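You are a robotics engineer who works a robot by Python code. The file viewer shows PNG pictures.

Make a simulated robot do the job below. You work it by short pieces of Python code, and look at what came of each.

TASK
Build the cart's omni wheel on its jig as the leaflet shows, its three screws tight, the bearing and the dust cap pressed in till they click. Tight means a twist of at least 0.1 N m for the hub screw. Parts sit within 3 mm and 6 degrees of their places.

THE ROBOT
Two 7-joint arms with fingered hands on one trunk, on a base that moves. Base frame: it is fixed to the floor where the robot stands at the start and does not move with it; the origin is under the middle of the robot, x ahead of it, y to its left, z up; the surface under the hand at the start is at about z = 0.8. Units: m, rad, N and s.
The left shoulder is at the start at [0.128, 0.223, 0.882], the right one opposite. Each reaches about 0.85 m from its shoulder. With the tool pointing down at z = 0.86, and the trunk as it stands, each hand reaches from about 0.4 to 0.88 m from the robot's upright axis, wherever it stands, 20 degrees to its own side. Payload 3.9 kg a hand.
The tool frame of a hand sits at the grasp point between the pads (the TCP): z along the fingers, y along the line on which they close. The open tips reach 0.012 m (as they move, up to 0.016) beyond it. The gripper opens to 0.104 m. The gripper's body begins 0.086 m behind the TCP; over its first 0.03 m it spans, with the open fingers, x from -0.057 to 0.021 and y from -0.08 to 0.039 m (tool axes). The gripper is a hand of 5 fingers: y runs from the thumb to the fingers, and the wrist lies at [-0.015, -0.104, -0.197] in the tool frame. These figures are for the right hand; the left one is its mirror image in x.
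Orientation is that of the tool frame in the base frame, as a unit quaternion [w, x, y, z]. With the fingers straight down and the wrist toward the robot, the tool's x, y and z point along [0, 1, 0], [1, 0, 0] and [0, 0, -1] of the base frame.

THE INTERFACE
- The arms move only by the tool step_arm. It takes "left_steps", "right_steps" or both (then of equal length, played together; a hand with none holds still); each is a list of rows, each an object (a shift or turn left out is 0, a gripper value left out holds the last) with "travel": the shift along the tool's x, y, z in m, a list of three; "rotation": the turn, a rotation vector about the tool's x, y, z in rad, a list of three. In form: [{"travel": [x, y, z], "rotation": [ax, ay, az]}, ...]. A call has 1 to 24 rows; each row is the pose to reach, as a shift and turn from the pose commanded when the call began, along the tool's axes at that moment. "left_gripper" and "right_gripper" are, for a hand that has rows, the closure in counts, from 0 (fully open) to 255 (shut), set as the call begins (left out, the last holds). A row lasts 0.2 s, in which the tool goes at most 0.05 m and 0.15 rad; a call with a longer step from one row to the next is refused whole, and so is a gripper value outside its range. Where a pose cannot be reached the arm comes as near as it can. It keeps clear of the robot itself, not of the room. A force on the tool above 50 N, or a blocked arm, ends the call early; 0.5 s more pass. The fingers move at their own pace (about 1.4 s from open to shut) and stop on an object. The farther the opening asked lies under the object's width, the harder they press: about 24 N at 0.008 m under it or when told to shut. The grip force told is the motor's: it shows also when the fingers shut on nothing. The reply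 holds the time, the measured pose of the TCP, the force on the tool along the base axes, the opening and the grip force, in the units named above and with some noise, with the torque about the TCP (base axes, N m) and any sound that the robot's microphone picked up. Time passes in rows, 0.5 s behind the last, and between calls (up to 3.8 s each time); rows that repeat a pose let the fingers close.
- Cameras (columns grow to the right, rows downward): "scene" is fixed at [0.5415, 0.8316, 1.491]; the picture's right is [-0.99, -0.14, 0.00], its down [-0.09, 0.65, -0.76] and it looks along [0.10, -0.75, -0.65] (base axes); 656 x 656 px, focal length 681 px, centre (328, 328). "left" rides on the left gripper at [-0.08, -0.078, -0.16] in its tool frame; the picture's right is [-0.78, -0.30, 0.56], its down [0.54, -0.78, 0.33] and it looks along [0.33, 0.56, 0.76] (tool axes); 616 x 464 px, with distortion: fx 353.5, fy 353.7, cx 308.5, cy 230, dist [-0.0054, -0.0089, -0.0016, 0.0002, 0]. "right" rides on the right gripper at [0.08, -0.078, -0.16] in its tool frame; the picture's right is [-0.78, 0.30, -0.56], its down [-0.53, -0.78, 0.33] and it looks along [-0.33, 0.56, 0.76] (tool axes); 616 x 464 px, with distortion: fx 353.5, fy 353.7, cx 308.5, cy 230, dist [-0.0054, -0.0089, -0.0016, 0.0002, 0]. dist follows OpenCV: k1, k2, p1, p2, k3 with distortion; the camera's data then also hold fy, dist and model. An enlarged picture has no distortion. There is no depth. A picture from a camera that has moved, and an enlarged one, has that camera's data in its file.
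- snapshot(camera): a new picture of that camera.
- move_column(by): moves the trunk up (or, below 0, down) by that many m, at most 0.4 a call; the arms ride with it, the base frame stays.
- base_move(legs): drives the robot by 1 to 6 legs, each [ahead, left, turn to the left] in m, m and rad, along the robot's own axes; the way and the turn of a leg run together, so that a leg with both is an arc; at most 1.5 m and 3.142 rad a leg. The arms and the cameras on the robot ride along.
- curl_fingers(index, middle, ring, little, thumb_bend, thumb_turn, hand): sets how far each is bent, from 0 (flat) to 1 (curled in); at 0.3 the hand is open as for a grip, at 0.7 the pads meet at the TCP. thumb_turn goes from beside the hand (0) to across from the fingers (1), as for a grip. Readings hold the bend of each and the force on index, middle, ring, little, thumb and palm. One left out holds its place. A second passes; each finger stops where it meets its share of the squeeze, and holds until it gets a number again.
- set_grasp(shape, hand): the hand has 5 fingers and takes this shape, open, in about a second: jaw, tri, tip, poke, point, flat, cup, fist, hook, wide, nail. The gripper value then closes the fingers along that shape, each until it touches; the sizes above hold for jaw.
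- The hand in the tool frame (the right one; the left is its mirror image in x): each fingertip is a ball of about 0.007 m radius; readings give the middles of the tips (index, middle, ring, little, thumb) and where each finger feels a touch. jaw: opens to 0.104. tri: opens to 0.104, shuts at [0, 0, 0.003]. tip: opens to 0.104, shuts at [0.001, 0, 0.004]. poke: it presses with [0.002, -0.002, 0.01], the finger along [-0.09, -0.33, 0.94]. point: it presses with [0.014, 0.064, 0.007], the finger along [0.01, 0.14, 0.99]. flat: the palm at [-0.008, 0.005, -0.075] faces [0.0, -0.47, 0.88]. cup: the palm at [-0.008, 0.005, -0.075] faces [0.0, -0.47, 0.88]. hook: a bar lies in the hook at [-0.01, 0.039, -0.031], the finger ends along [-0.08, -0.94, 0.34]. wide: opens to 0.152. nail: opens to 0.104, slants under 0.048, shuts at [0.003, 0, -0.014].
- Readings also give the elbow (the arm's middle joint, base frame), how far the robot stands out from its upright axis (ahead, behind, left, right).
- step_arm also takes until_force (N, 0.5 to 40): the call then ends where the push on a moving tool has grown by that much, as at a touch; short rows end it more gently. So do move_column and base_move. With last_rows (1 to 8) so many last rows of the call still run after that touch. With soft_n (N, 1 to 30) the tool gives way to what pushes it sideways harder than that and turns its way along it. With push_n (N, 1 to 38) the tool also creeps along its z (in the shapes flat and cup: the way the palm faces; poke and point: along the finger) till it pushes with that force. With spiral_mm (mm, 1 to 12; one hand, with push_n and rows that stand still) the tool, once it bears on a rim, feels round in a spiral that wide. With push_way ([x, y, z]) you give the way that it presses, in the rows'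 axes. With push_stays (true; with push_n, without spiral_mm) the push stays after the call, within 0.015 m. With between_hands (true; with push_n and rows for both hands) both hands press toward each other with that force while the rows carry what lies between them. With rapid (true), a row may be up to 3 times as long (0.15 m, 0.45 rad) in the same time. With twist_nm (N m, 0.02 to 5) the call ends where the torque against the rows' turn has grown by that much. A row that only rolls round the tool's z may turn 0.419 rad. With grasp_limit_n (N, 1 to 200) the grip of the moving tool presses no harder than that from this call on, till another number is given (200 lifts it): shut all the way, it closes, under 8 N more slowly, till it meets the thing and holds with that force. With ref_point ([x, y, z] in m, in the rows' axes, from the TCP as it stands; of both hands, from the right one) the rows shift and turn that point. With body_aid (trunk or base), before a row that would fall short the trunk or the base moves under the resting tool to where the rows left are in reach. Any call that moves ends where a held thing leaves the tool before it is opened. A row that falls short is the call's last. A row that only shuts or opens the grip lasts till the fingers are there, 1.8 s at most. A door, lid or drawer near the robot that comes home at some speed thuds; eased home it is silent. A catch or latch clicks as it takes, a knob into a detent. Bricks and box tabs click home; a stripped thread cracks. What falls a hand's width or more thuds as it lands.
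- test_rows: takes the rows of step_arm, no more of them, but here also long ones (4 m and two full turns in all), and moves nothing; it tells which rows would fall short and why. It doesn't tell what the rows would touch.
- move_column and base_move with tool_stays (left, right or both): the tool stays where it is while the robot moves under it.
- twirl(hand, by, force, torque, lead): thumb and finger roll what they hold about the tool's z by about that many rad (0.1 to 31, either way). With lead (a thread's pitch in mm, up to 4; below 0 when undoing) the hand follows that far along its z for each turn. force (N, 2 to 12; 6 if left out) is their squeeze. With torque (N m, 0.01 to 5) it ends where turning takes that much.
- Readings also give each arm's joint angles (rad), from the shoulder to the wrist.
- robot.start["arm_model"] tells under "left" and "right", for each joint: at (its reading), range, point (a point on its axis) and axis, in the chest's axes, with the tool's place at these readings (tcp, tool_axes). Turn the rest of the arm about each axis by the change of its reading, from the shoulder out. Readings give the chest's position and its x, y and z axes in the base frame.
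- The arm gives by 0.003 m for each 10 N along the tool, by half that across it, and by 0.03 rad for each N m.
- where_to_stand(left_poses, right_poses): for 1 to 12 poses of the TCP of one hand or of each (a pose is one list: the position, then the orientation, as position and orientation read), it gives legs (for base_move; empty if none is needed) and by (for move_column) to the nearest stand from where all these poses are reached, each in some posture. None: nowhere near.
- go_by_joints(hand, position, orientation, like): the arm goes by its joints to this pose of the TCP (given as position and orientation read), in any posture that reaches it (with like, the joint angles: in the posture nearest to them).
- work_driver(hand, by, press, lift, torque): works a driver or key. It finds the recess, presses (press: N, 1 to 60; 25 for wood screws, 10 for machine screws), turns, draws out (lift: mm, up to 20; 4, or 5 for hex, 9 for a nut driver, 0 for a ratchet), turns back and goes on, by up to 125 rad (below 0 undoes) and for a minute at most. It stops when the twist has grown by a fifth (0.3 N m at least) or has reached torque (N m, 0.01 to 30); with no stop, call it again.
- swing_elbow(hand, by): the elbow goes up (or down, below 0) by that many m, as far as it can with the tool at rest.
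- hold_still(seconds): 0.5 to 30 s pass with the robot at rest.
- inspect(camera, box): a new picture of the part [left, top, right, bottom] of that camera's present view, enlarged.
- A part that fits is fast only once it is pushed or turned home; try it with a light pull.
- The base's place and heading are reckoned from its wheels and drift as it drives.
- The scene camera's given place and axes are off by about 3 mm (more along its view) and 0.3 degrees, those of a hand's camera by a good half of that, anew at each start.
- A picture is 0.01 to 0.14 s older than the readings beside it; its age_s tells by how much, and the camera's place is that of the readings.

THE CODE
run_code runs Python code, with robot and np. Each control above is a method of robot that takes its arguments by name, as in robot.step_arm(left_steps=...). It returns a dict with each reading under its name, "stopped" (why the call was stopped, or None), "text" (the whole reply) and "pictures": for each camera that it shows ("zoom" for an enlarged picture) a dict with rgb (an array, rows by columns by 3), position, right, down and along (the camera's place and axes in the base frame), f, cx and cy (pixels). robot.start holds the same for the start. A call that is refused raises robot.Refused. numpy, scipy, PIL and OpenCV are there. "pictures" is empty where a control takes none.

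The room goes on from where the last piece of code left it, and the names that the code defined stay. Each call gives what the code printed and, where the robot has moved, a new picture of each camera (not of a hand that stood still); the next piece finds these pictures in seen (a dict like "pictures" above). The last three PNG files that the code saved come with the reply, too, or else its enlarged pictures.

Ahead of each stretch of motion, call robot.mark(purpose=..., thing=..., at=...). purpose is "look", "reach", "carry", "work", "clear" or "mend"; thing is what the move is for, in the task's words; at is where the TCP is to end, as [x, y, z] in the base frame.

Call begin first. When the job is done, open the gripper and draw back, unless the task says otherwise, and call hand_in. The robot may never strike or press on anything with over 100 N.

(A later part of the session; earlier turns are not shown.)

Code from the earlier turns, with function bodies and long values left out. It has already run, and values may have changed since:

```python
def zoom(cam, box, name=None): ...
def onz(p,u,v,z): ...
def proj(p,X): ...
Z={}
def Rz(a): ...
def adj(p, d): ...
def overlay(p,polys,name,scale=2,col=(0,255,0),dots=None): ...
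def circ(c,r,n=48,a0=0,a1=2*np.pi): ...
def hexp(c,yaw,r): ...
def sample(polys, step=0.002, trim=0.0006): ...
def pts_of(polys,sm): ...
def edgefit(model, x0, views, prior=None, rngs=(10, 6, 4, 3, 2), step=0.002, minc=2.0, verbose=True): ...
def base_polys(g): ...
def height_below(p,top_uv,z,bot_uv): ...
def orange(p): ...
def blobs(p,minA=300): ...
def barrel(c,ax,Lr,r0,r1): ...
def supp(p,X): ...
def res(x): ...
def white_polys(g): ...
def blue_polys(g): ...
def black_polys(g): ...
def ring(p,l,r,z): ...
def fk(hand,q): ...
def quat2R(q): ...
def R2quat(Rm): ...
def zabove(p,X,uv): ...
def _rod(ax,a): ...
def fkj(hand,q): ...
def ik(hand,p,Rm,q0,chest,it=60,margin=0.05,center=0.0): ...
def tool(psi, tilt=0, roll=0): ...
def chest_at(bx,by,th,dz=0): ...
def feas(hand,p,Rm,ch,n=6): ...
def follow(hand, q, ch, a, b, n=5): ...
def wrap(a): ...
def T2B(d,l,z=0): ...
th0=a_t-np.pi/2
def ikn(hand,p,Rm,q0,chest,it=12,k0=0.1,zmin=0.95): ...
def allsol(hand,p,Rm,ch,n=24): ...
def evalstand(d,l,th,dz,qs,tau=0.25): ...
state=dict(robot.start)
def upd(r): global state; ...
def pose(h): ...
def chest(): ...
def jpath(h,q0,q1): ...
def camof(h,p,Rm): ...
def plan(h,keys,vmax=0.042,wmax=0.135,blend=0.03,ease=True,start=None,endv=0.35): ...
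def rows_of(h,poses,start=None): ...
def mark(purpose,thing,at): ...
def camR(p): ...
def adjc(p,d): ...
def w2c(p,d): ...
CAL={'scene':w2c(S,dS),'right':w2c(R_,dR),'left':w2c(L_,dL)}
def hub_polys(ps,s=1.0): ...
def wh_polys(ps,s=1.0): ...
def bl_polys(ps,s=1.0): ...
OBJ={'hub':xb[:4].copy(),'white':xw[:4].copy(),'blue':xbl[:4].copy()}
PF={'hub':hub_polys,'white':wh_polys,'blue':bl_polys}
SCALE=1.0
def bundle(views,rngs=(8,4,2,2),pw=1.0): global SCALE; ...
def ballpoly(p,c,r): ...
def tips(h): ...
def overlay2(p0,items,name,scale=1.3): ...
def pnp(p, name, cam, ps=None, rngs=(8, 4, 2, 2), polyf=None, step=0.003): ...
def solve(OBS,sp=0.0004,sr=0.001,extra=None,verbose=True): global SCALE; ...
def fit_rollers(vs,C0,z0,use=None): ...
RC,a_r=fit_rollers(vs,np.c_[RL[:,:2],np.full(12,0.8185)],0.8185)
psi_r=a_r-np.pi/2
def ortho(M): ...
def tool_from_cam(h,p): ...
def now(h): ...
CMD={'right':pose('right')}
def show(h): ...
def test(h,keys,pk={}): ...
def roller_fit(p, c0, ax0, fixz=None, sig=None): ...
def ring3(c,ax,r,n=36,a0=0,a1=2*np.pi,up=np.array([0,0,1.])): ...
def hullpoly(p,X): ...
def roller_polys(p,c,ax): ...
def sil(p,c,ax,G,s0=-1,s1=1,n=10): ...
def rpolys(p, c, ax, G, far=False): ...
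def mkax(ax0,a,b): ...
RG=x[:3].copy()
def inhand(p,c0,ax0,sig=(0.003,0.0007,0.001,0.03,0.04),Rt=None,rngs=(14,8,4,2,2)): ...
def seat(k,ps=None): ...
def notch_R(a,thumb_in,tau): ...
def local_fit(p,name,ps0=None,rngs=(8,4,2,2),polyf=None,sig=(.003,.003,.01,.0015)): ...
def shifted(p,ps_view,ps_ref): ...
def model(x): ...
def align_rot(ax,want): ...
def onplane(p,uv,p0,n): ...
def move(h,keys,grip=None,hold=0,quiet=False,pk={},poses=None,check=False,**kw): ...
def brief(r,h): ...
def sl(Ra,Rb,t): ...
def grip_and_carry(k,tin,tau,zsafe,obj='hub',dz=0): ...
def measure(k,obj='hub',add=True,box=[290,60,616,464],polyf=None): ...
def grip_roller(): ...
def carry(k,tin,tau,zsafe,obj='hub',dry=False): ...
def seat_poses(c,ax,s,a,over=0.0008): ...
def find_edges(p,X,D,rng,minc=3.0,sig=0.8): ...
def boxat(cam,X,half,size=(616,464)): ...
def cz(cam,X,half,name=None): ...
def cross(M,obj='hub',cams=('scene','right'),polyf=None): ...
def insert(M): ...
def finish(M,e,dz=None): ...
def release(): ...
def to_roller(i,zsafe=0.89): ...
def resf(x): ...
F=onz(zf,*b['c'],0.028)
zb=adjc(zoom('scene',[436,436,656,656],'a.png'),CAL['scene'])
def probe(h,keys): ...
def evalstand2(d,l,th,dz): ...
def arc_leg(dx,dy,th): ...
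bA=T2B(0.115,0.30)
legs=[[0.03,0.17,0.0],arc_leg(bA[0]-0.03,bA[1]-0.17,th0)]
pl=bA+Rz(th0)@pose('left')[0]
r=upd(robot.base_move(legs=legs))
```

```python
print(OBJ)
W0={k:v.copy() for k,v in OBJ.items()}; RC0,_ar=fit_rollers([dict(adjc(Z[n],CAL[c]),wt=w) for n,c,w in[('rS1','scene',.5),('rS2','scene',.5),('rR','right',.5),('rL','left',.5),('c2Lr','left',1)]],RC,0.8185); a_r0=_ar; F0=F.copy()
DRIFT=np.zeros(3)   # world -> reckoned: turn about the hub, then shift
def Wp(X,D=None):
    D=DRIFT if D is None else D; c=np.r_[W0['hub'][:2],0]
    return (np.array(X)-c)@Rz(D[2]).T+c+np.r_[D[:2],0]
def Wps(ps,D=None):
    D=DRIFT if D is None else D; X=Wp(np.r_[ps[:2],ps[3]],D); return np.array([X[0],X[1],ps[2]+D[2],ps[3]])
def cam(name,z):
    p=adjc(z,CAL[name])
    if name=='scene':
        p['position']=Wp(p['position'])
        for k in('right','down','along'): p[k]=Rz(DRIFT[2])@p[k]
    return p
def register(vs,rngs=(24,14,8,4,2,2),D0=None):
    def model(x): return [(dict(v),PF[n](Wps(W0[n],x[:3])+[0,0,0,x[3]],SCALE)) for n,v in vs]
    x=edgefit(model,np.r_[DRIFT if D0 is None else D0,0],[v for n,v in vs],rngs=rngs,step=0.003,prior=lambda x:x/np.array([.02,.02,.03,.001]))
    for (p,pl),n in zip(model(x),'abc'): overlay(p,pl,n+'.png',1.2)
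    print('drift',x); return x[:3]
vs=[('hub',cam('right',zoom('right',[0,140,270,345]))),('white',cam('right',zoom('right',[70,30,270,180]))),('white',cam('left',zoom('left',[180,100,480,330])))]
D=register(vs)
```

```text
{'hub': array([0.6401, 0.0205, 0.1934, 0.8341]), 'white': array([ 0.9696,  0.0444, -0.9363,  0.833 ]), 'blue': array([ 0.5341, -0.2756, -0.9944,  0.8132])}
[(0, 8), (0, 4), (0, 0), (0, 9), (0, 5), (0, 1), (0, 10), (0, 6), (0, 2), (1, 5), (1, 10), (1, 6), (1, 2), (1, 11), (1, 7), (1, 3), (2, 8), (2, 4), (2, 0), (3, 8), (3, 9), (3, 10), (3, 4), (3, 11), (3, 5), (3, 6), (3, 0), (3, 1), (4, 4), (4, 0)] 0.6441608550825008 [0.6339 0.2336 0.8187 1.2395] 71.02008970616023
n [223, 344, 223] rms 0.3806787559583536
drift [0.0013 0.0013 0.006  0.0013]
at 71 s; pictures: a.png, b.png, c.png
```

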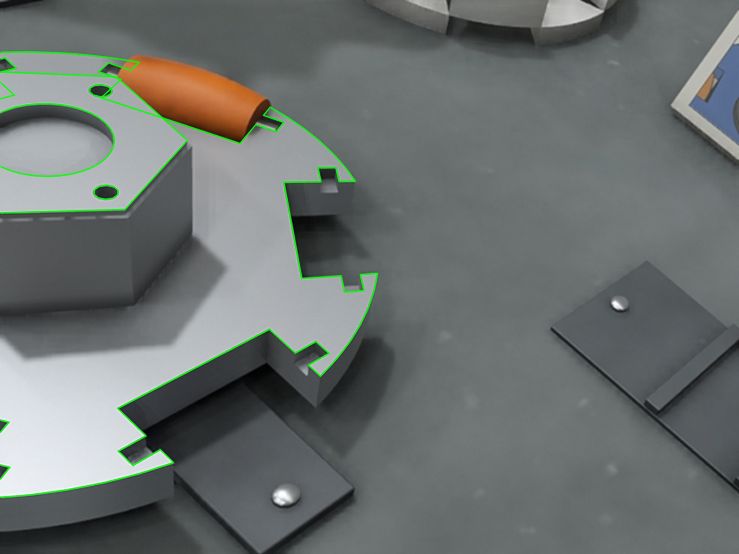

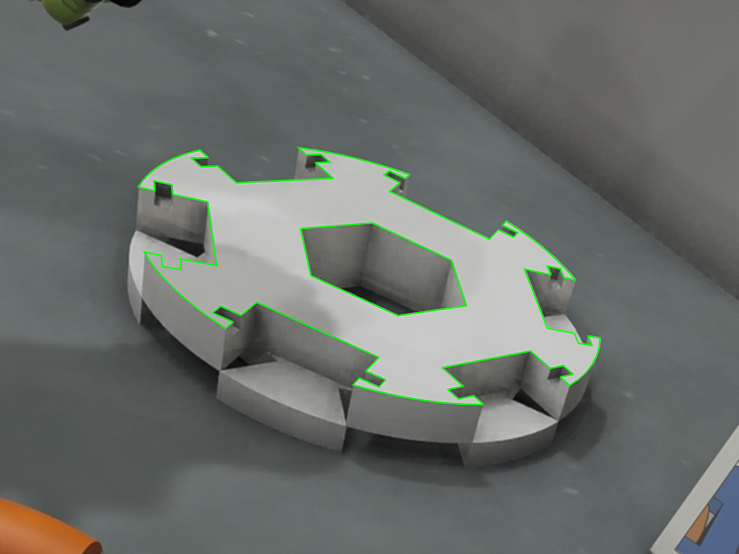

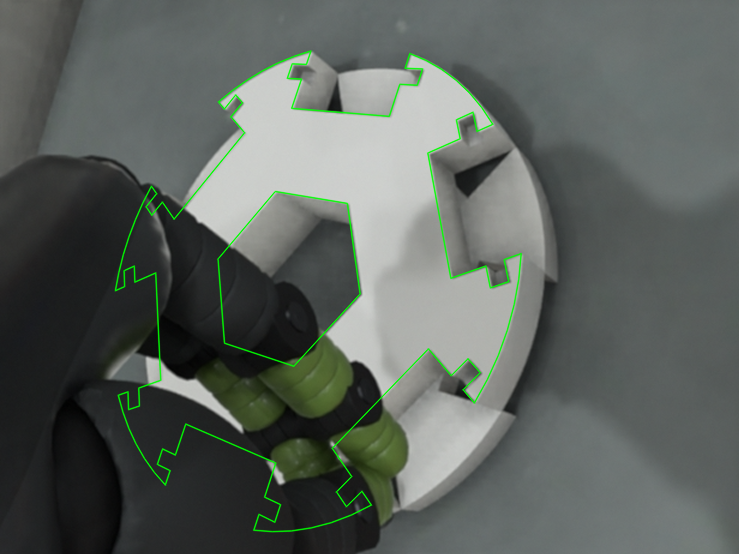

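```python
def apply_drift(D):
    global DRIFT,RC,psi_r,F
    DRIFT=np.array(D)
    for n in W0: OBJ[n]=Wps(W0[n])
    RC=Wp(RC0); psi_r=a_r0-np.pi/2+DRIFT[2]; F=Wp(F0)
apply_drift(D); RC[:,2]=0.8185; print(OBJ,RC[[5,8]])
def cz(c,X,half,name=None):
    p=robot.snapshot(camera=c)['pictures'][c]; H,W=p['rgb'].shape[:2]; u,v=proj(cam(c,p),X)[0]; hx=half; hy=half*H/W
    u=np.clip(u,hx,W-hx); v=np.clip(v,hy,H-hy)
    return cam(c,zoom(c,[int(u-hx),int(v-hy),int(u+hx),int(v+hy)],name))
CMD['left']=pose('left'); CMD['right']=pose('right')
for pR,ps,tl,ro in[((0.47,-0.27,1.0),0,0.3,0.45),((0.50,-0.27,1.0),3,0.25,0.5),((0.52,-0.28,1.02),3,0.2,0.55),((0.45,-0.26,1.02),3,0.3,0.35)]:
    pR=np.array(pR); RR=tool(np.radians(ps),tl,ro)
    qR,e,pts=ikn('right',pR,RR,state['right_joint angles'],chest(),it=60); print(qR.round(2),round(e,4),pts[3].round(2))
    print(proj(camof('right',pR,RR),np.r_[circ(np.r_[OBJ['hub'][:2],0.85],0.1,6)[:6],[np.r_[OBJ['hub'][:2],0.93]]]).round().astype(int).tolist())
```

```text
{'hub': array([0.6414, 0.0218, 0.1994, 0.8341]), 'white': array([ 0.9708,  0.0477, -0.9303,  0.833 ]), 'blue': array([ 0.5372, -0.275 , -0.9883,  0.8132])} [[0.7305 0.2867 0.8185]
 [0.7761 0.1869 0.8185]]
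[ 2.22  1.65 -0.89  1.74 -0.9   1.51 -2.99] 0.0001 [ 0.14 -0.32  0.9 ]
[[134, 152], [52, 146], [-18, 182], [12, 235], [123, 235], [171, 190], [72, 126]]
[ 2.16  1.53 -0.86  1.64 -0.91  1.56 -2.99] 0.0001 [ 0.18 -0.33  0.9 ]
[[148, 159], [68, 155], [-2, 194], [22, 249], [129, 247], [182, 198], [79, 137]]
[ 2.5   1.41 -1.2   1.47 -0.91  1.62 -2.98] 0.0 [ 0.21 -0.34  0.93]
[[146, 174], [69, 175], [3, 219], [25, 274], [127, 268], [179, 214], [74, 163]]
[ 2.01  1.62 -0.55  1.74 -0.93  1.62 -2.97] 0.0 [ 0.15 -0.32  0.9 ]
[[146, 141], [66, 129], [-1, 159], [29, 214], [135, 223], [181, 182], [95, 114]]
at 71 s; pictures: none, as the robot has not moved
```

```python
GH=0.0045
def to_roller(i,zsafe=0.89,grip=None,lift=True):
    p0,R0=CMD['left']; g=RC[i]+[0,0,GH]; Rg=tool(psi_r)
    keys=[(p0+[0,0,0.03]-0.008*R0[:,2],R0),(np.r_[p0[:2]*0.85+g[:2]*0.15,zsafe],sl(R0,Rg,0.15))] if lift else []
    keys+=[(np.r_[p0[:2]*0.1+g[:2]*0.9,max(0.885,zsafe-0.02)],sl(R0,Rg,0.92)),(g+[0,0,0.035],Rg),(g+[0,0,0.012],Rg)]
    ps=plan('left',keys,start=CMD['left'],vmax=0.04,wmax=0.145,blend=0.012,endv=0.4)+[(g+[0,0,0.004],Rg),(g,Rg)]
    mark('reach','next roller',g)
    return move('left',None,poses=ps,check=True,grip=grip)
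def lying(i):
    z=cam('left',zoom('left',[270,215,430,375])); z['orange']=1; pt,Rt=tool_from_cam('left',robot.snapshot(camera='left')['pictures']['left'])
    u=np.array([np.cos(psi_r+np.pi/2),np.sin(psi_r+np.pi/2),0])
    x=edgefit(lambda x:[(dict(z),rpolys(z,RC[i]+x,u,RG,True))],np.zeros(3),[z],prior=lambda x:x/np.array([.003,.003,.0005]),rngs=(16,8,4,2),step=0.001,minc=1.5,verbose=False)
    d=Rt.T@(RC[i]+x-pt); print('roller in tool',d*1000); return d
r=to_roller(5,grip=150,lift=False); show('left'); d=lying(5)
```

```text
t=73.9 stop= p=[0.7285 0.2877 0.822 ] F=[0.0, -0.7, -0.3] T=[-0.02, -0.03, 0.01] w=0.0424 gf=0.1 ff=[0.1, 0.1, 0.1, 0.0, 0.0, 0.1]
now [0.7296 0.2863 0.8225] off cmd mm [-1.  -0.4 -0.5] mrad [-1.2  1.5 -0.9]
roller in tool [1.0471 1.5866 3.9889]
at 74 s; pictures: scene, left, 283_zoom.png
```

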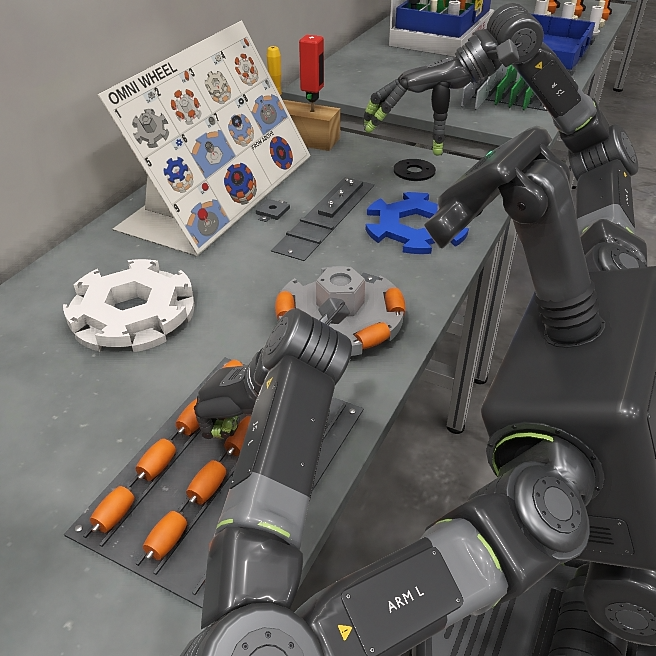

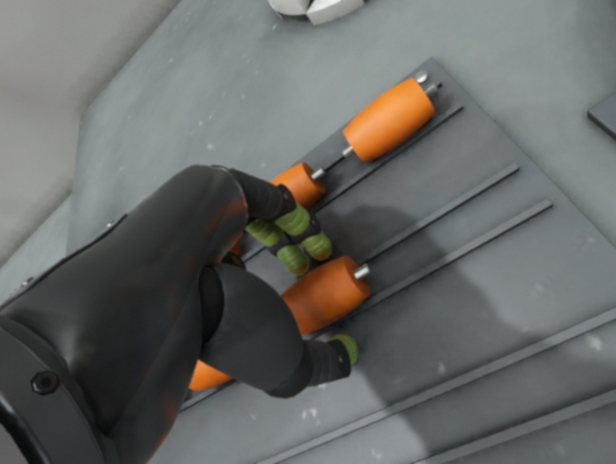

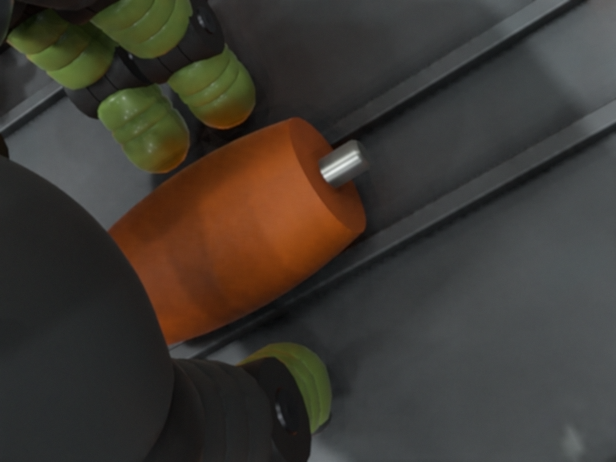

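```python
cin=np.array([0.0,-0.0005,0.0035])
def grip_roller(d=None):
    p0,R0=CMD['left']; t=p0 if d is None else p0+R0@np.array([d[0],d[1],d[2]-0.004])
    mark('reach','roller',t)
    move('left',None,poses=[(t,R0)],hold=0 if d is None else 2,grip=255,grasp_limit_n=12)
    assert 0.02<state['left_grip_width']<0.031
def carry(k,tin,tau,zsafe,obj='hub',dry=False):
    s,a=seat(k,OBJ[obj]); Rn=notch_R(a,tin,tau); hov=s+[0,0,0.020]-Rn@cin; p0,R0=CMD['left']
    keys=[(p0+[0,0,0.035],R0),(np.r_[p0[:2]*0.85+hov[:2]*0.15,zsafe],sl(R0,Rn,0.15)),(np.r_[p0[:2]*0.08+hov[:2]*0.92,zsafe],sl(R0,Rn,0.94)),(hov+[0,0,0.015],Rn),(hov,Rn)]
    pk=dict(vmax=0.033,wmax=0.14,blend=0.015,endv=0.25)
    if dry: return test('left',keys,pk)
    mark('carry','roller to its notch',hov)
    r=move('left',keys,pk=pk,check=True); assert not r['stopped']; return r
def measure(k,obj='hub',polyf=None):
    z0=zoom('left',[290,220,616,464]); z1=zoom('left',[290,0,616,244]); zr=cam('left',zoom('left',[280,222,410,342])); zr['orange']=1
    vs=[cam('left',z) for z in(z0,z1)]; ps0=OBJ[obj]; f=polyf or PF[obj]
    ps=edgefit(lambda x:[(dict(v),f(x,SCALE)) for v in vs],ps0,vs,prior=lambda x:(x-ps0)/np.array((.003,.003,.01,.001)),rngs=(10,5,3,2),step=0.002)
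    pt,Rt=tool_from_cam('left',z0); ty=np.array(state['left_fingertips'])[:,1]; c0=np.array([cin[0],((ty[0]+ty[1])/2+ty[4])/2,cin[2]])
    c,ax=inhand(zr,pt+Rt@c0,Rt[:,0],Rt=Rt); s,a=seat(k,ps)
    print('plate',(ps-ps0)*1000,'in tool',Rt.T@(c-pt)*1000,Rt.T@ax,'\nroller-seat (radial,tang,up) mm',Rz(a).T@(c-s)*1000,'axis',Rz(a).T@ax)
    return dict(c=c,ax=ax,s=s,a=a,ps=ps,z=(z0,z1),zr=zr)
def cross(M,obj='hub',cams=('scene','right'),polyf=None):
    c,ax,s,a,ps=[M[k] for k in('c','ax','s','a','ps')]
    vs=[M['zr']]
    for cn in cams:
        psv=local_fit(cz(cn,np.r_[ps[:2],ps[3]],75 if cn=='scene' else 130),obj,polyf=polyf); print(cn,(psv-ps)*1000)
        vs.append(dict(shifted(cz(cn,c,55),psv,ps),orange=1))
    def model(x):
        cc=c+x[:3]; aa=mkax(ax,x[3],x[4]); return [(dict(v),rpolys(v,cc,aa*np.sign(aa@(cc-v['position'])),RG,i>0)) for i,v in enumerate(vs)]
    x=edgefit(model,np.zeros(5),vs,prior=lambda x:x/np.array([.002,.002,.002,.05,.05]),rngs=(6,4,2,2),step=0.001,minc=1.5)
    M2=dict(M,c=c+x[:3],ax=mkax(ax,x[3],x[4]),crossed=True)
    print('change',Rz(a).T@x[:3]*1000,'roller-seat',Rz(a).T@(M2['c']-s)*1000,Rz(a).T@M2['ax'])
    for (p,pl),n in zip(model(x),'abc'): overlay(p,pl+(polyf or PF[obj])(ps,SCALE),n+'.png',1.1)
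    return M2
grip_roller(d); carry(10,True,0.43,0.92); show('left'); M=measure(10); M2=cross(M)
```

```text
t=75.0 stop= p=[0.7309 0.2875 0.822 ] F=[0.0, -0.5, 0.3] T=[0.01, 0.01, -0.05] w=0.0272 gf=10.7 ff=[0.3, 1.0, 0.1, 0.0, 2.0, 0.0]
   | left_mean force: [-0.56, 0.31, 0.19]
   | left_touch: [-, [0.0074, 0.0124, 0.0038], -, -, [0.0004, -0.0162, 0.0033]]
t=78.4 stop= p=[ 0.6999 -0.0437  0.8543] F=[0.6, -1.0, -0.2] T=[0.0, 0.02, 0.01] w=0.0246 gf=11.9 ff=[4.9, 6.8, 0.1, 0.1, 11.5, 0.0]
   | left_touch: [[-0.008, 0.0148, 0.004], [0.0082, 0.0145, 0.0045], -, -, [-0.0007, -0.0154, 0.0038]]
now [ 0.7007 -0.0438  0.8556] off cmd mm [ 1.7 -0.3  1.3] mrad [ 2. -0. -0.]
n [228, 0] rms 0.22325908958631138
n [73] rms 0.22554995953033571
plate [-0.6925  0.4522  0.399  -0.2383] in tool [-0.4721 -0.0218  3.0009] [ 0.9999 -0.0024 -0.014 ] 
roller-seat (radial,tang,up) mm [ 2.7831  0.8351 21.7858] axis [0.0041 0.9999 0.0151]
n [311] rms 0.30862376293385574
scene [ 0.7004 -0.7757  0.319   0.0276]
n [294] rms 0.21710432877020744
right [ 1.1753 -0.6726 -0.6126  1.7184]
n [71, 15, 87] rms 0.3499551302232452
change [ 0.0522 -0.103   0.2465] roller-seat [ 2.8353  0.7322 22.0323] [0.003  0.9999 0.0168]
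at 78 s; pictures: scene, left, a.png, b.png, c.png
```

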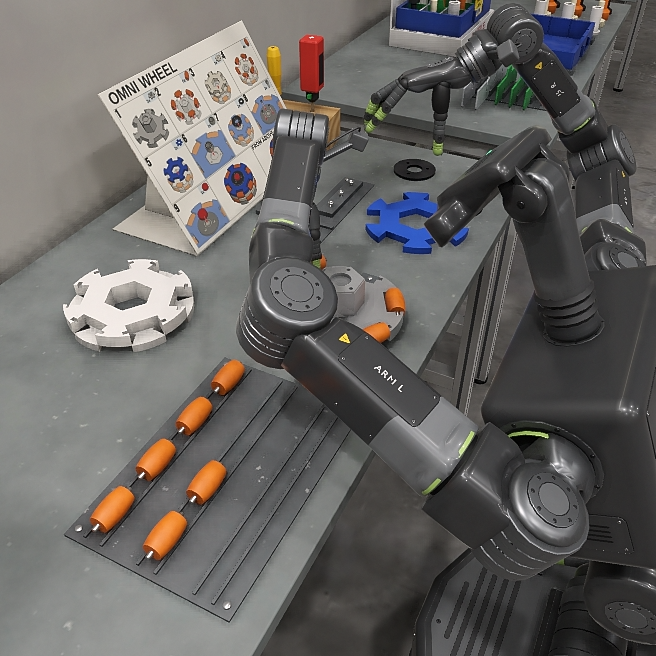

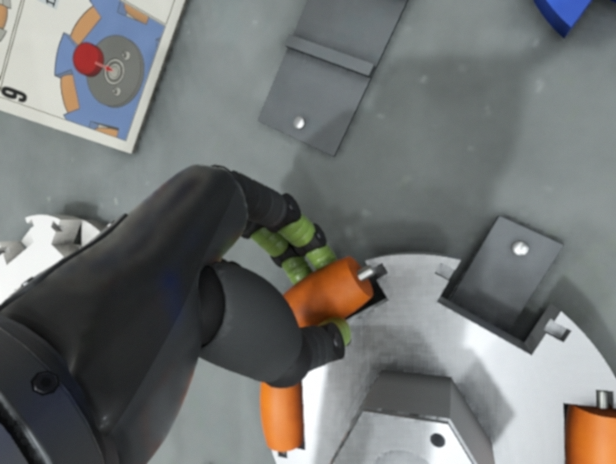

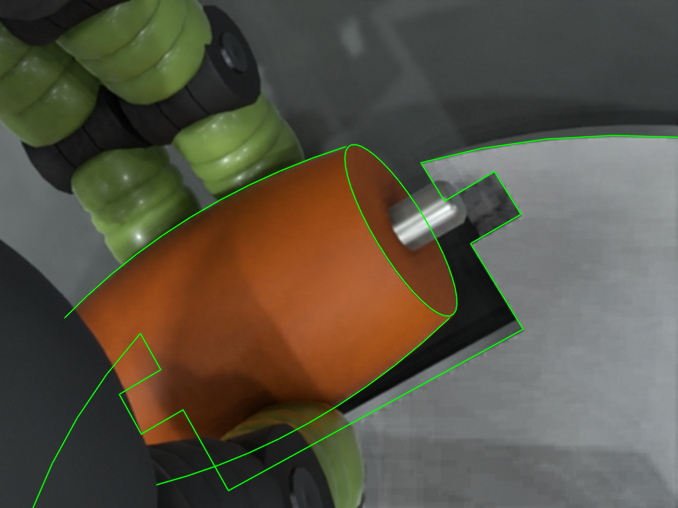

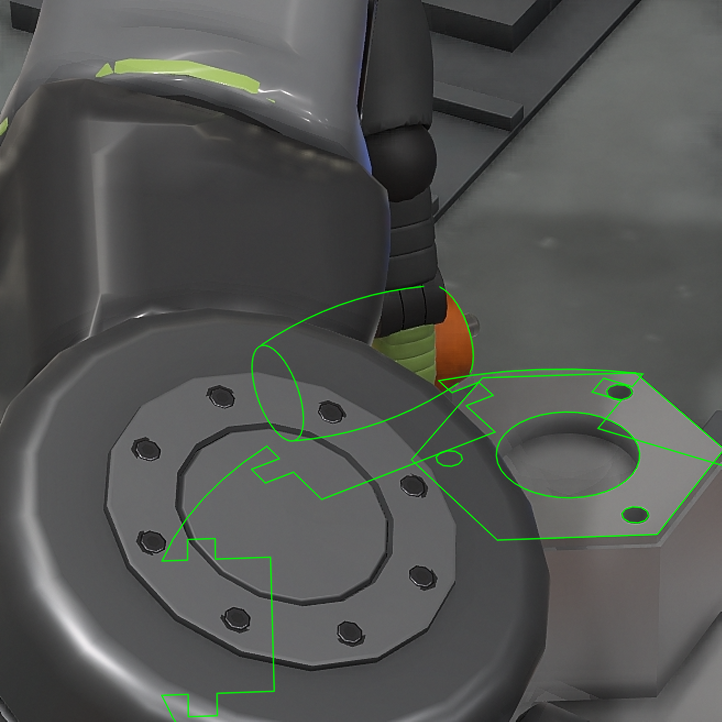

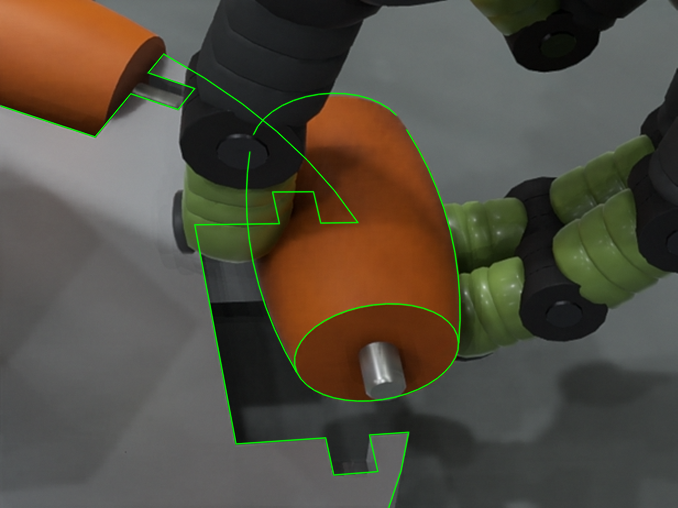

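```python
def insert(M,pics=True):
    pt,Rt=now('left'); c=M['c']-(0 if M.get('crossed') else 0.0004)*Rt@np.array([0.3,0.4,0.87])
    PS=seat_poses(c,M['ax'],M['s'],M['a'])
    mark('carry','roller into its notch',PS[-1][0])
    r=move('left',None,poses=PS,until_force=3.5); p2,R2=now('left')
    cn=p2+R2@Rt.T@(c-pt); e=Rz(M['a']).T@(cn-M['s'])*1000; print('by arm: roller-seat mm',e)
    zoom('left',[280,220,430,350],'a.png'); cz('right',M['s'],55,'b.png'); cz('scene',M['s'],50,'c.png'); return e
def grip_roller(d=None):
    p0,R0=CMD['left']; t=p0 if d is None else p0+R0@np.array([d[0],d[1],d[2]-0.004])
    mark('reach','roller',t)
    move('left',None,poses=[(t,R0)],hold=0 if d is None else 4,grip=255,grasp_limit_n=12)
    assert 0.02<state['left_grip_width']<0.031
e=insert(M2)
```

```text
t=80.0 stop=stopped in row 6 (left hand): the force on the tool changed  p=[ 0.6979 -0.0412  0.8439] F=[0.8, -0.9, 0.1] T=[-0.04, 0.01, 0.04] w=0.0219 gf=11.5 ff=[5.3, 6.2, 0.1, 0.0, 11.4, 0.1]
   | left_touch: [[-0.0081, 0.0126, 0.0027], [0.0087, 0.0128, 0.0039], -, -, [-0.0004, -0.0162, 0.0029]]
by arm: roller-seat mm [ 1.1548 -0.8766 10.8919]
at 80 s; pictures: scene, left, a.png, b.png, c.png
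```

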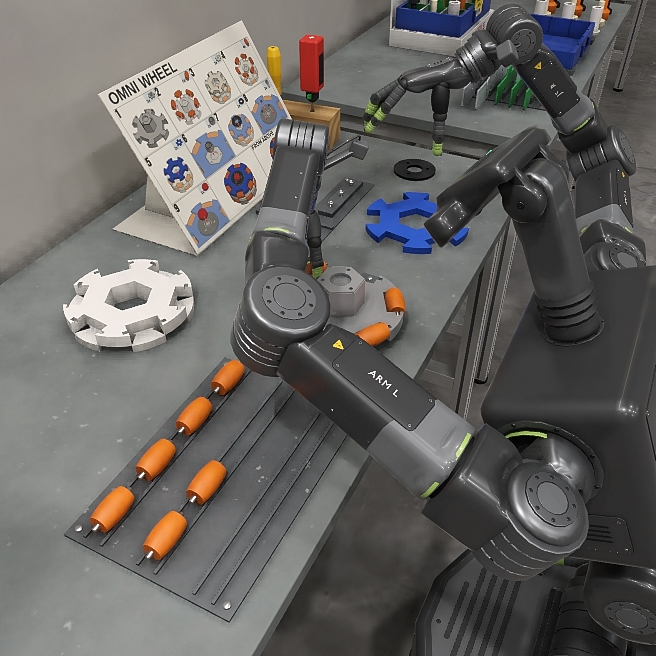

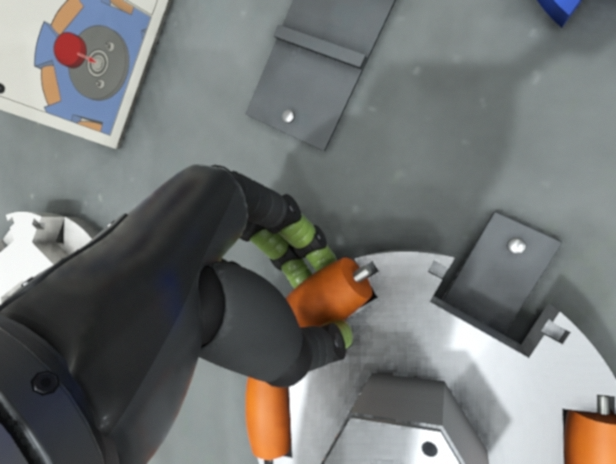

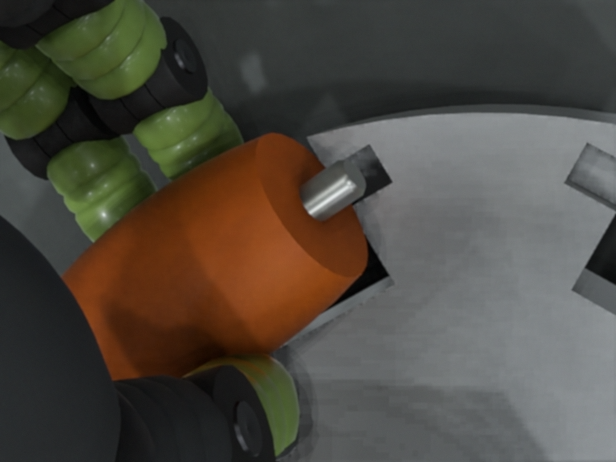

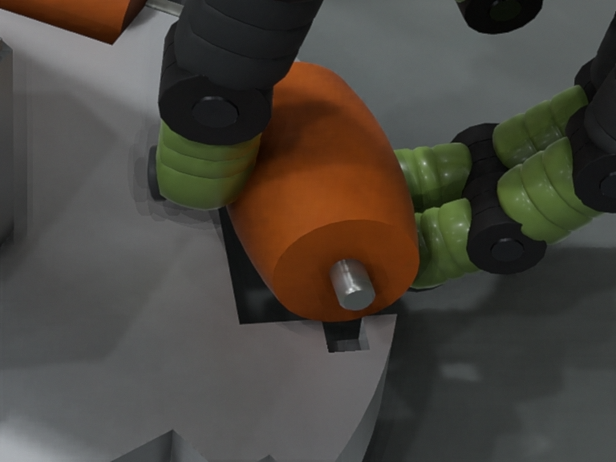

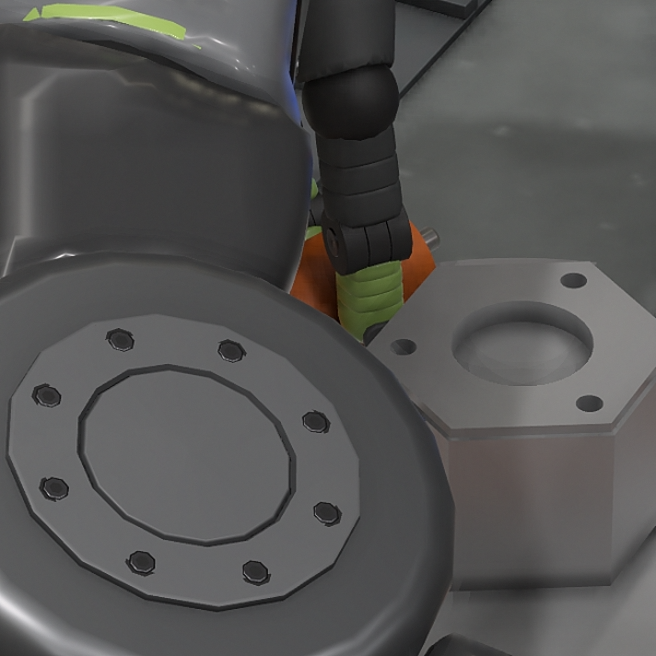

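```python
def remeasure(k,pitch,obj='hub',cams=('right',),polyf=None,rngs=(16,10,6,4,2,2)):
    z0=zoom('left',[290,220,616,464]); z1=zoom('left',[290,0,616,244]); zr=cam('left',zoom('left',[280,222,410,342])); zr['orange']=1
    vs=[cam('left',z) for z in(z0,z1)]; ps0=OBJ[obj]; f=polyf or PF[obj]
    ps=edgefit(lambda x:[(dict(v),f(x,SCALE)) for v in vs],ps0,vs,prior=lambda x:(x-ps0)/np.array((.003,.003,.01,.001)),rngs=(10,5,3,2),step=0.002)
    pt,Rt=tool_from_cam('left',z0); ax0=Rt@np.array([np.cos(pitch),0,np.sin(pitch)])
    c,ax=inhand(zr,pt+Rt@cin,ax0,Rt=Rt,sig=(0.003,0.001,0.0015,0.15,0.15),rngs=rngs); s,a=seat(k,ps)
    print('in tool',Rt.T@(c-pt)*1000,Rt.T@ax,'\nroller-seat',Rz(a).T@(c-s)*1000,'axis',Rz(a).T@ax)
    return cross(dict(c=c,ax=ax,s=s,a=a,ps=ps,z=(z0,z1),zr=zr),obj,cams,polyf)
M3=remeasure(10,0.22)
```

```text
n [194, 0] rms 0.2210134547407744
n [76] rms 0.2992180461867668
in tool [ 0.0476 -1.0688  3.3037] [0.9892 0.0033 0.1464] 
roller-seat [-1.7192  0.1616 10.3055] axis [-0.0582  0.9875 -0.1463]
n [294] rms 0.25640753959125195
right [-0.2527  1.3457 -1.5381  0.6232]
n [75, 88] rms 0.3633038474304385
change [ 0.0395 -0.1432  0.5194] roller-seat [-1.6797  0.0183 10.8249] [-0.06    0.9879 -0.1429]
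at 80 s; pictures: a.png, b.png
```

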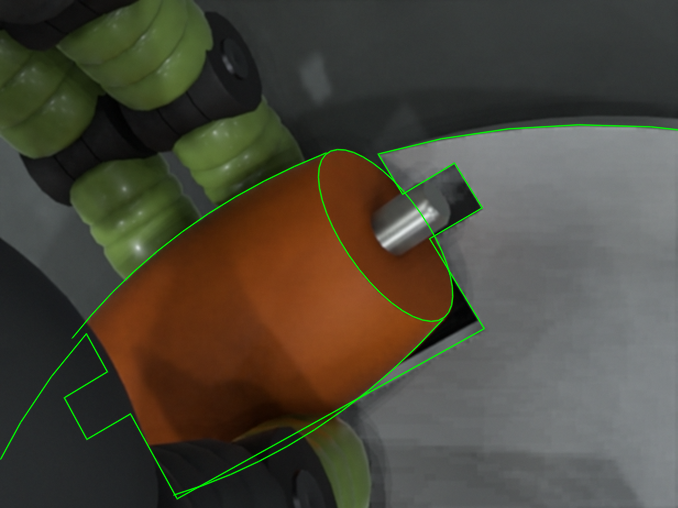

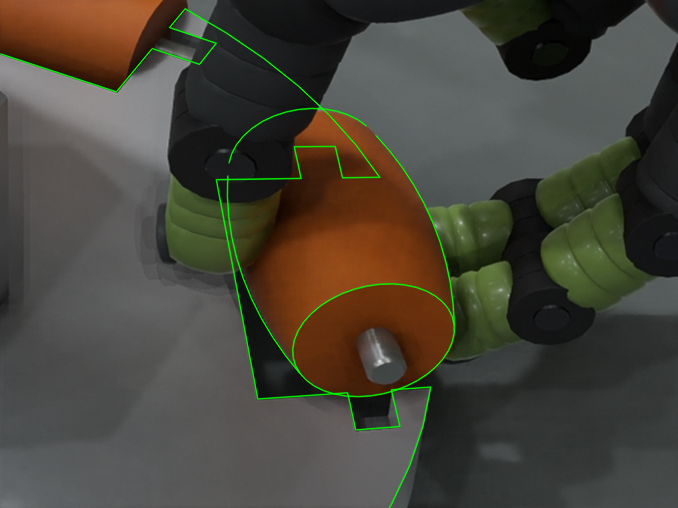

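```python
print('right: cam-derived',now('right')[0],'reading',state['right_position'])
def realign(M,H,bias=(0,0),pre=0.0,purpose='carry'):
    c,ax,s,a=[M[k] for k in('c','ax','s','a')]
    p0,R0=CMD['left']; pt,Rt=now('left'); dR=align_rot(ax,Rz(a)@[0,1,0]); off=c-pt
    pe=p0+(s+Rz(a)@np.array([bias[0],bias[1],H])-c)+(off-dR@off)
    poses=[(pe,dR@R0)]*2
    if pre: poses=[((p0+pe)/2+[0,0,pre],sl(R0,dR@R0,0.4)),(pe+[0,0,pre/2],sl(R0,dR@R0,0.85))]+poses
    mark(purpose,'roller into its notch',pe)
    r=move('left',None,poses=poses); print('moved',(pose('left')[0]-pt)*1000,'asked',(pe-p0)*1000); show('left')
realign(M3,0.0125,pre=0.002,purpose='mend')
print('right: cam-derived',now('right')[0],'reading',state['right_position'])
M3=remeasure(10,0.146,rngs=(8,4,2,2))
```

```text
right: cam-derived [ 0.5696 -0.2102  0.9997] reading [0.5703, -0.2102, 1.0002]
t=81.0 stop= p=[ 0.6983 -0.0429  0.8452] F=[0.1, 0.3, -1.0] T=[0.02, -0.02, 0.02] w=0.022 gf=11.9 ff=[5.2, 6.3, 0.0, 0.1, 11.3, 0.0]
   | left_touch: [[-0.0082, 0.0142, 0.0051], [0.0082, 0.0135, 0.0037], -, -, [-0.001, -0.0164, 0.003]]
moved [-0.0748  0.6373  0.793 ] asked [ 0.7722 -1.5517  1.6624]
now [ 0.6986 -0.0442  0.8462] off cmd mm [ 1.3 -0.9  0.6] mrad [ 2.9 -0.3  1.6]
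right: cam-derived [ 0.5693 -0.2099  0.9998] reading [0.5701, -0.2099, 1.0004]
n [208, 0] rms 0.24083589620589504
n [72] rms 0.3093647454397633
in tool [-0.5267 -1.1543  3.0396] [ 0.995  -0.0245  0.0971] 
roller-seat [-0.4426 -0.0894 12.642 ] axis [-0.0056  0.9987  0.05  ]
n [284] rms 0.22819184469407067
right [ 0.4599  1.0388 -3.1154  0.6547]
n [69, 81] rms 0.4450788964595442
change [ 0.0648 -0.0797  0.1189] roller-seat [-0.3778 -0.1691 12.7609] [-0.0059  0.9986  0.0524]
at 81 s; pictures: scene, left, a.png, b.png
```

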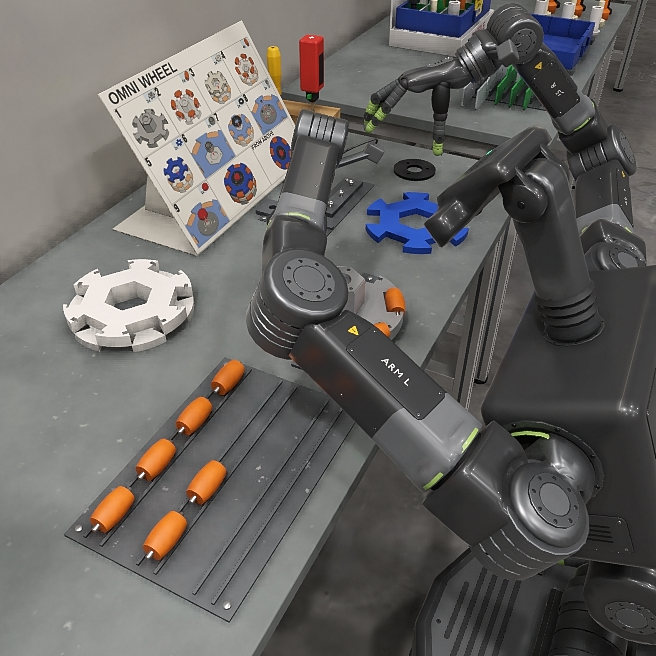

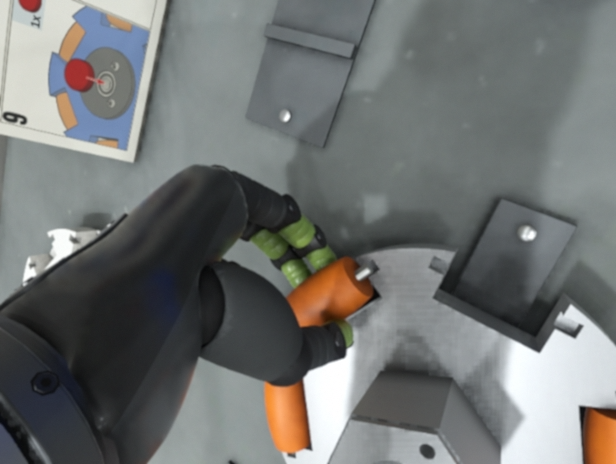

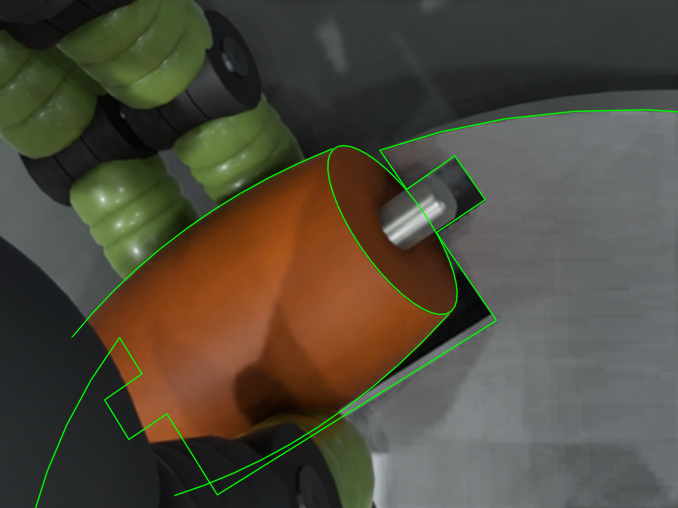

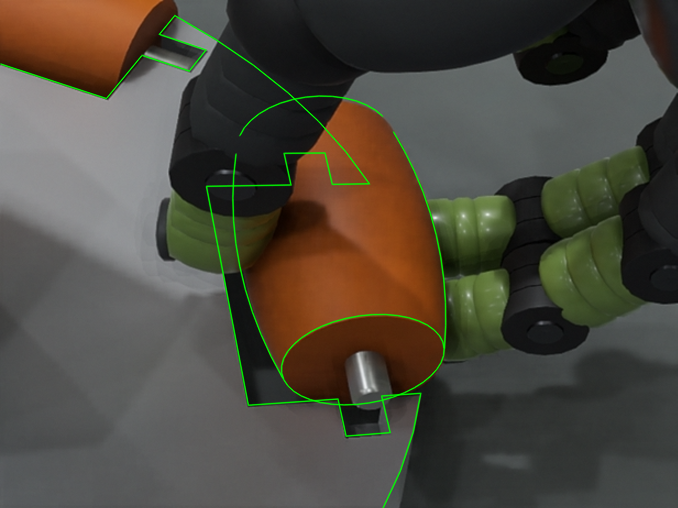

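```python
e=insert(M3)
```

```text
t=82.8 stop=stopped in row 6 (left hand): the force on the tool changed  p=[ 0.6987 -0.0441  0.836 ] F=[-0.2, -1.0, 1.5] T=[0.05, -0.02, 0.01] w=0.0223 gf=11.9 ff=[5.0, 6.7, 0.0, 0.1, 12.2, 0.0]
   | left_touch: [[-0.008, 0.0147, 0.0044], [0.008, 0.0135, 0.0039], -, -, [-0.0006, -0.0151, 0.0043]]
by arm: roller-seat mm [0.0839 0.8971 2.6709]
at 83 s; pictures: scene, left, a.png, b.png, c.png
```

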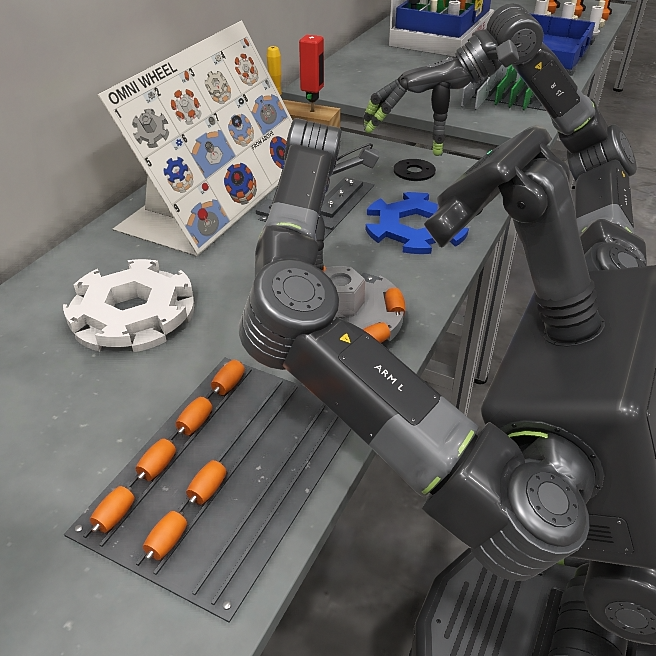

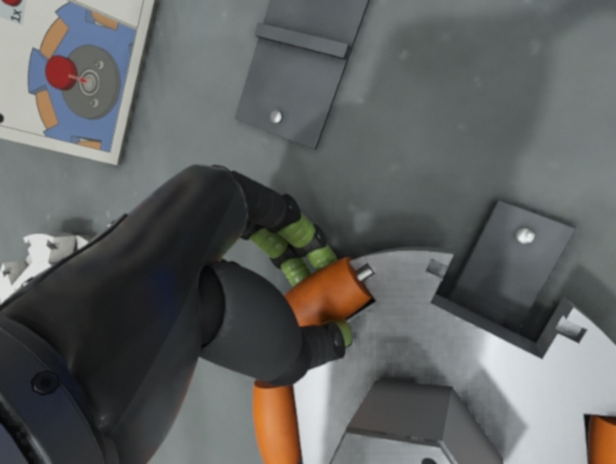

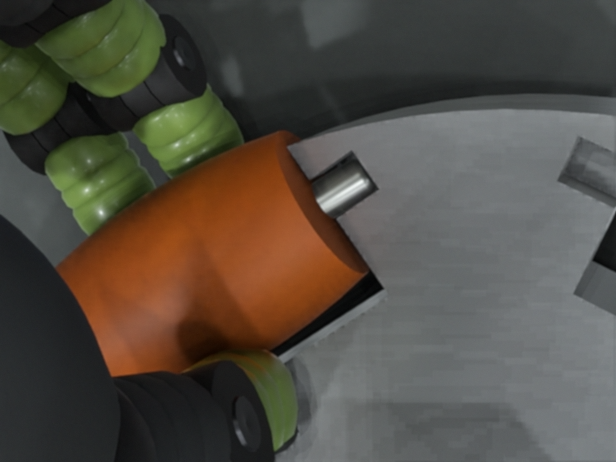

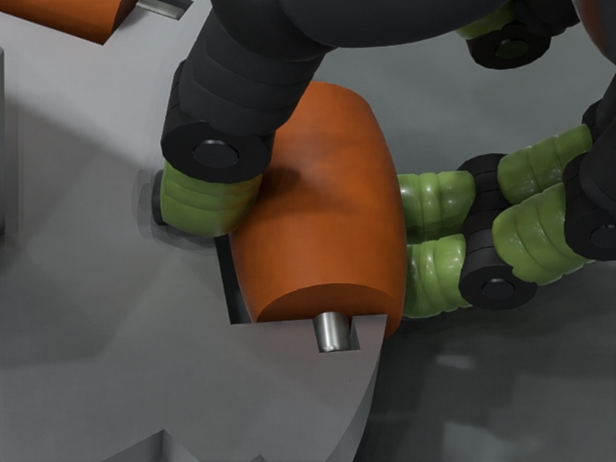

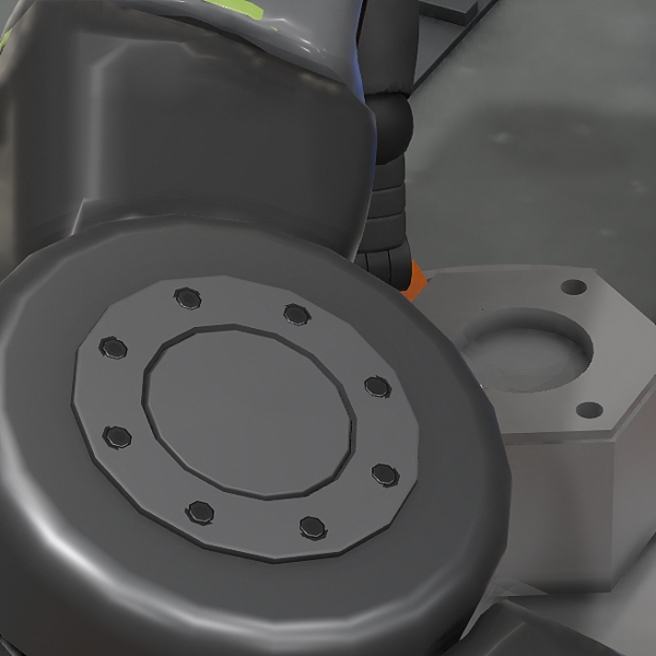

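```python
release(); r=to_roller(8,zsafe=0.915); show('left'); cz('right',np.r_[OBJ['hub'][:2],0.84],130,'s.png'); d=lying(8)
grip_roller(d); carry(8,True,0.43,0.92); show('left'); M=measure(8); M2=cross(M,cams=('right',))
```

```text
t=87.2 stop= p=[0.7762 0.1867 0.8237] F=[1.0, -0.3, 0.1] T=[0.0, 0.01, -0.01] w=0.0427 gf=0.1 ff=[0.0, 0.1, 0.0, 0.0, 0.1, 0.0]
now [0.7773 0.1845 0.8238] off cmd mm [ 1.2 -2.4  0.8] mrad [ 3.2  1.2 -0.1]
roller in tool [ 1.4137 -0.7357  5.2991]
t=88.6 stop= p=[0.7766 0.1873 0.8212] F=[0.3, 0.7, -0.5] T=[0.01, 0.02, 0.01] w=0.0251 gf=12.1 ff=[5.9, 5.3, 0.1, 0.1, 11.5, 0.0]
   | left_mean force: [0.26, -0.25, -0.05]
   | left_touch: [[-0.0079, 0.0143, 0.0039], [0.0081, 0.0139, 0.0037], -, -, [-0.0004, -0.0157, 0.0034]]
t=92.4 stop= p=[ 0.613  -0.0594  0.8519] F=[0.7, 0.7, -0.4] T=[-0.02, 0.01, -0.03] w=0.024 gf=12.2 ff=[6.2, 5.5, 0.0, 0.0, 11.7, 0.0]
   | left_touch: [[-0.0083, 0.0139, 0.0042], [0.0081, 0.0139, 0.0037], -, -, [-0.0003, -0.0159, 0.0031]]
now [ 0.6127 -0.0599  0.8525] off cmd mm [-0.9  0.9 -1.8] mrad [-0.2 -3.1  0.3]
n [228, 0] rms 0.24870637855521546
n [73] rms 0.290065672746717
plate [-0.7278  0.0663  2.0134 -0.102 ] in tool [ 0.034  -0.6573  3.3453] [ 1.     -0.0007  0.0089] 
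roller-seat (radial,tang,up) mm [-0.7707 -0.5436 18.5326] axis [-0.0027  1.     -0.0048]
n [157] rms 0.2772015426327256
right [ 2.3027 -0.3694 -3.0262  1.6466]
n [73, 67] rms 0.4085258592473909
change [ 0.0357 -0.1495 -0.008 ] roller-seat [-0.7349 -0.6931 18.5246] [ 0.0027  0.9999 -0.0118]
at 92 s; pictures: scene, left, s.png, a.png, b.png
```

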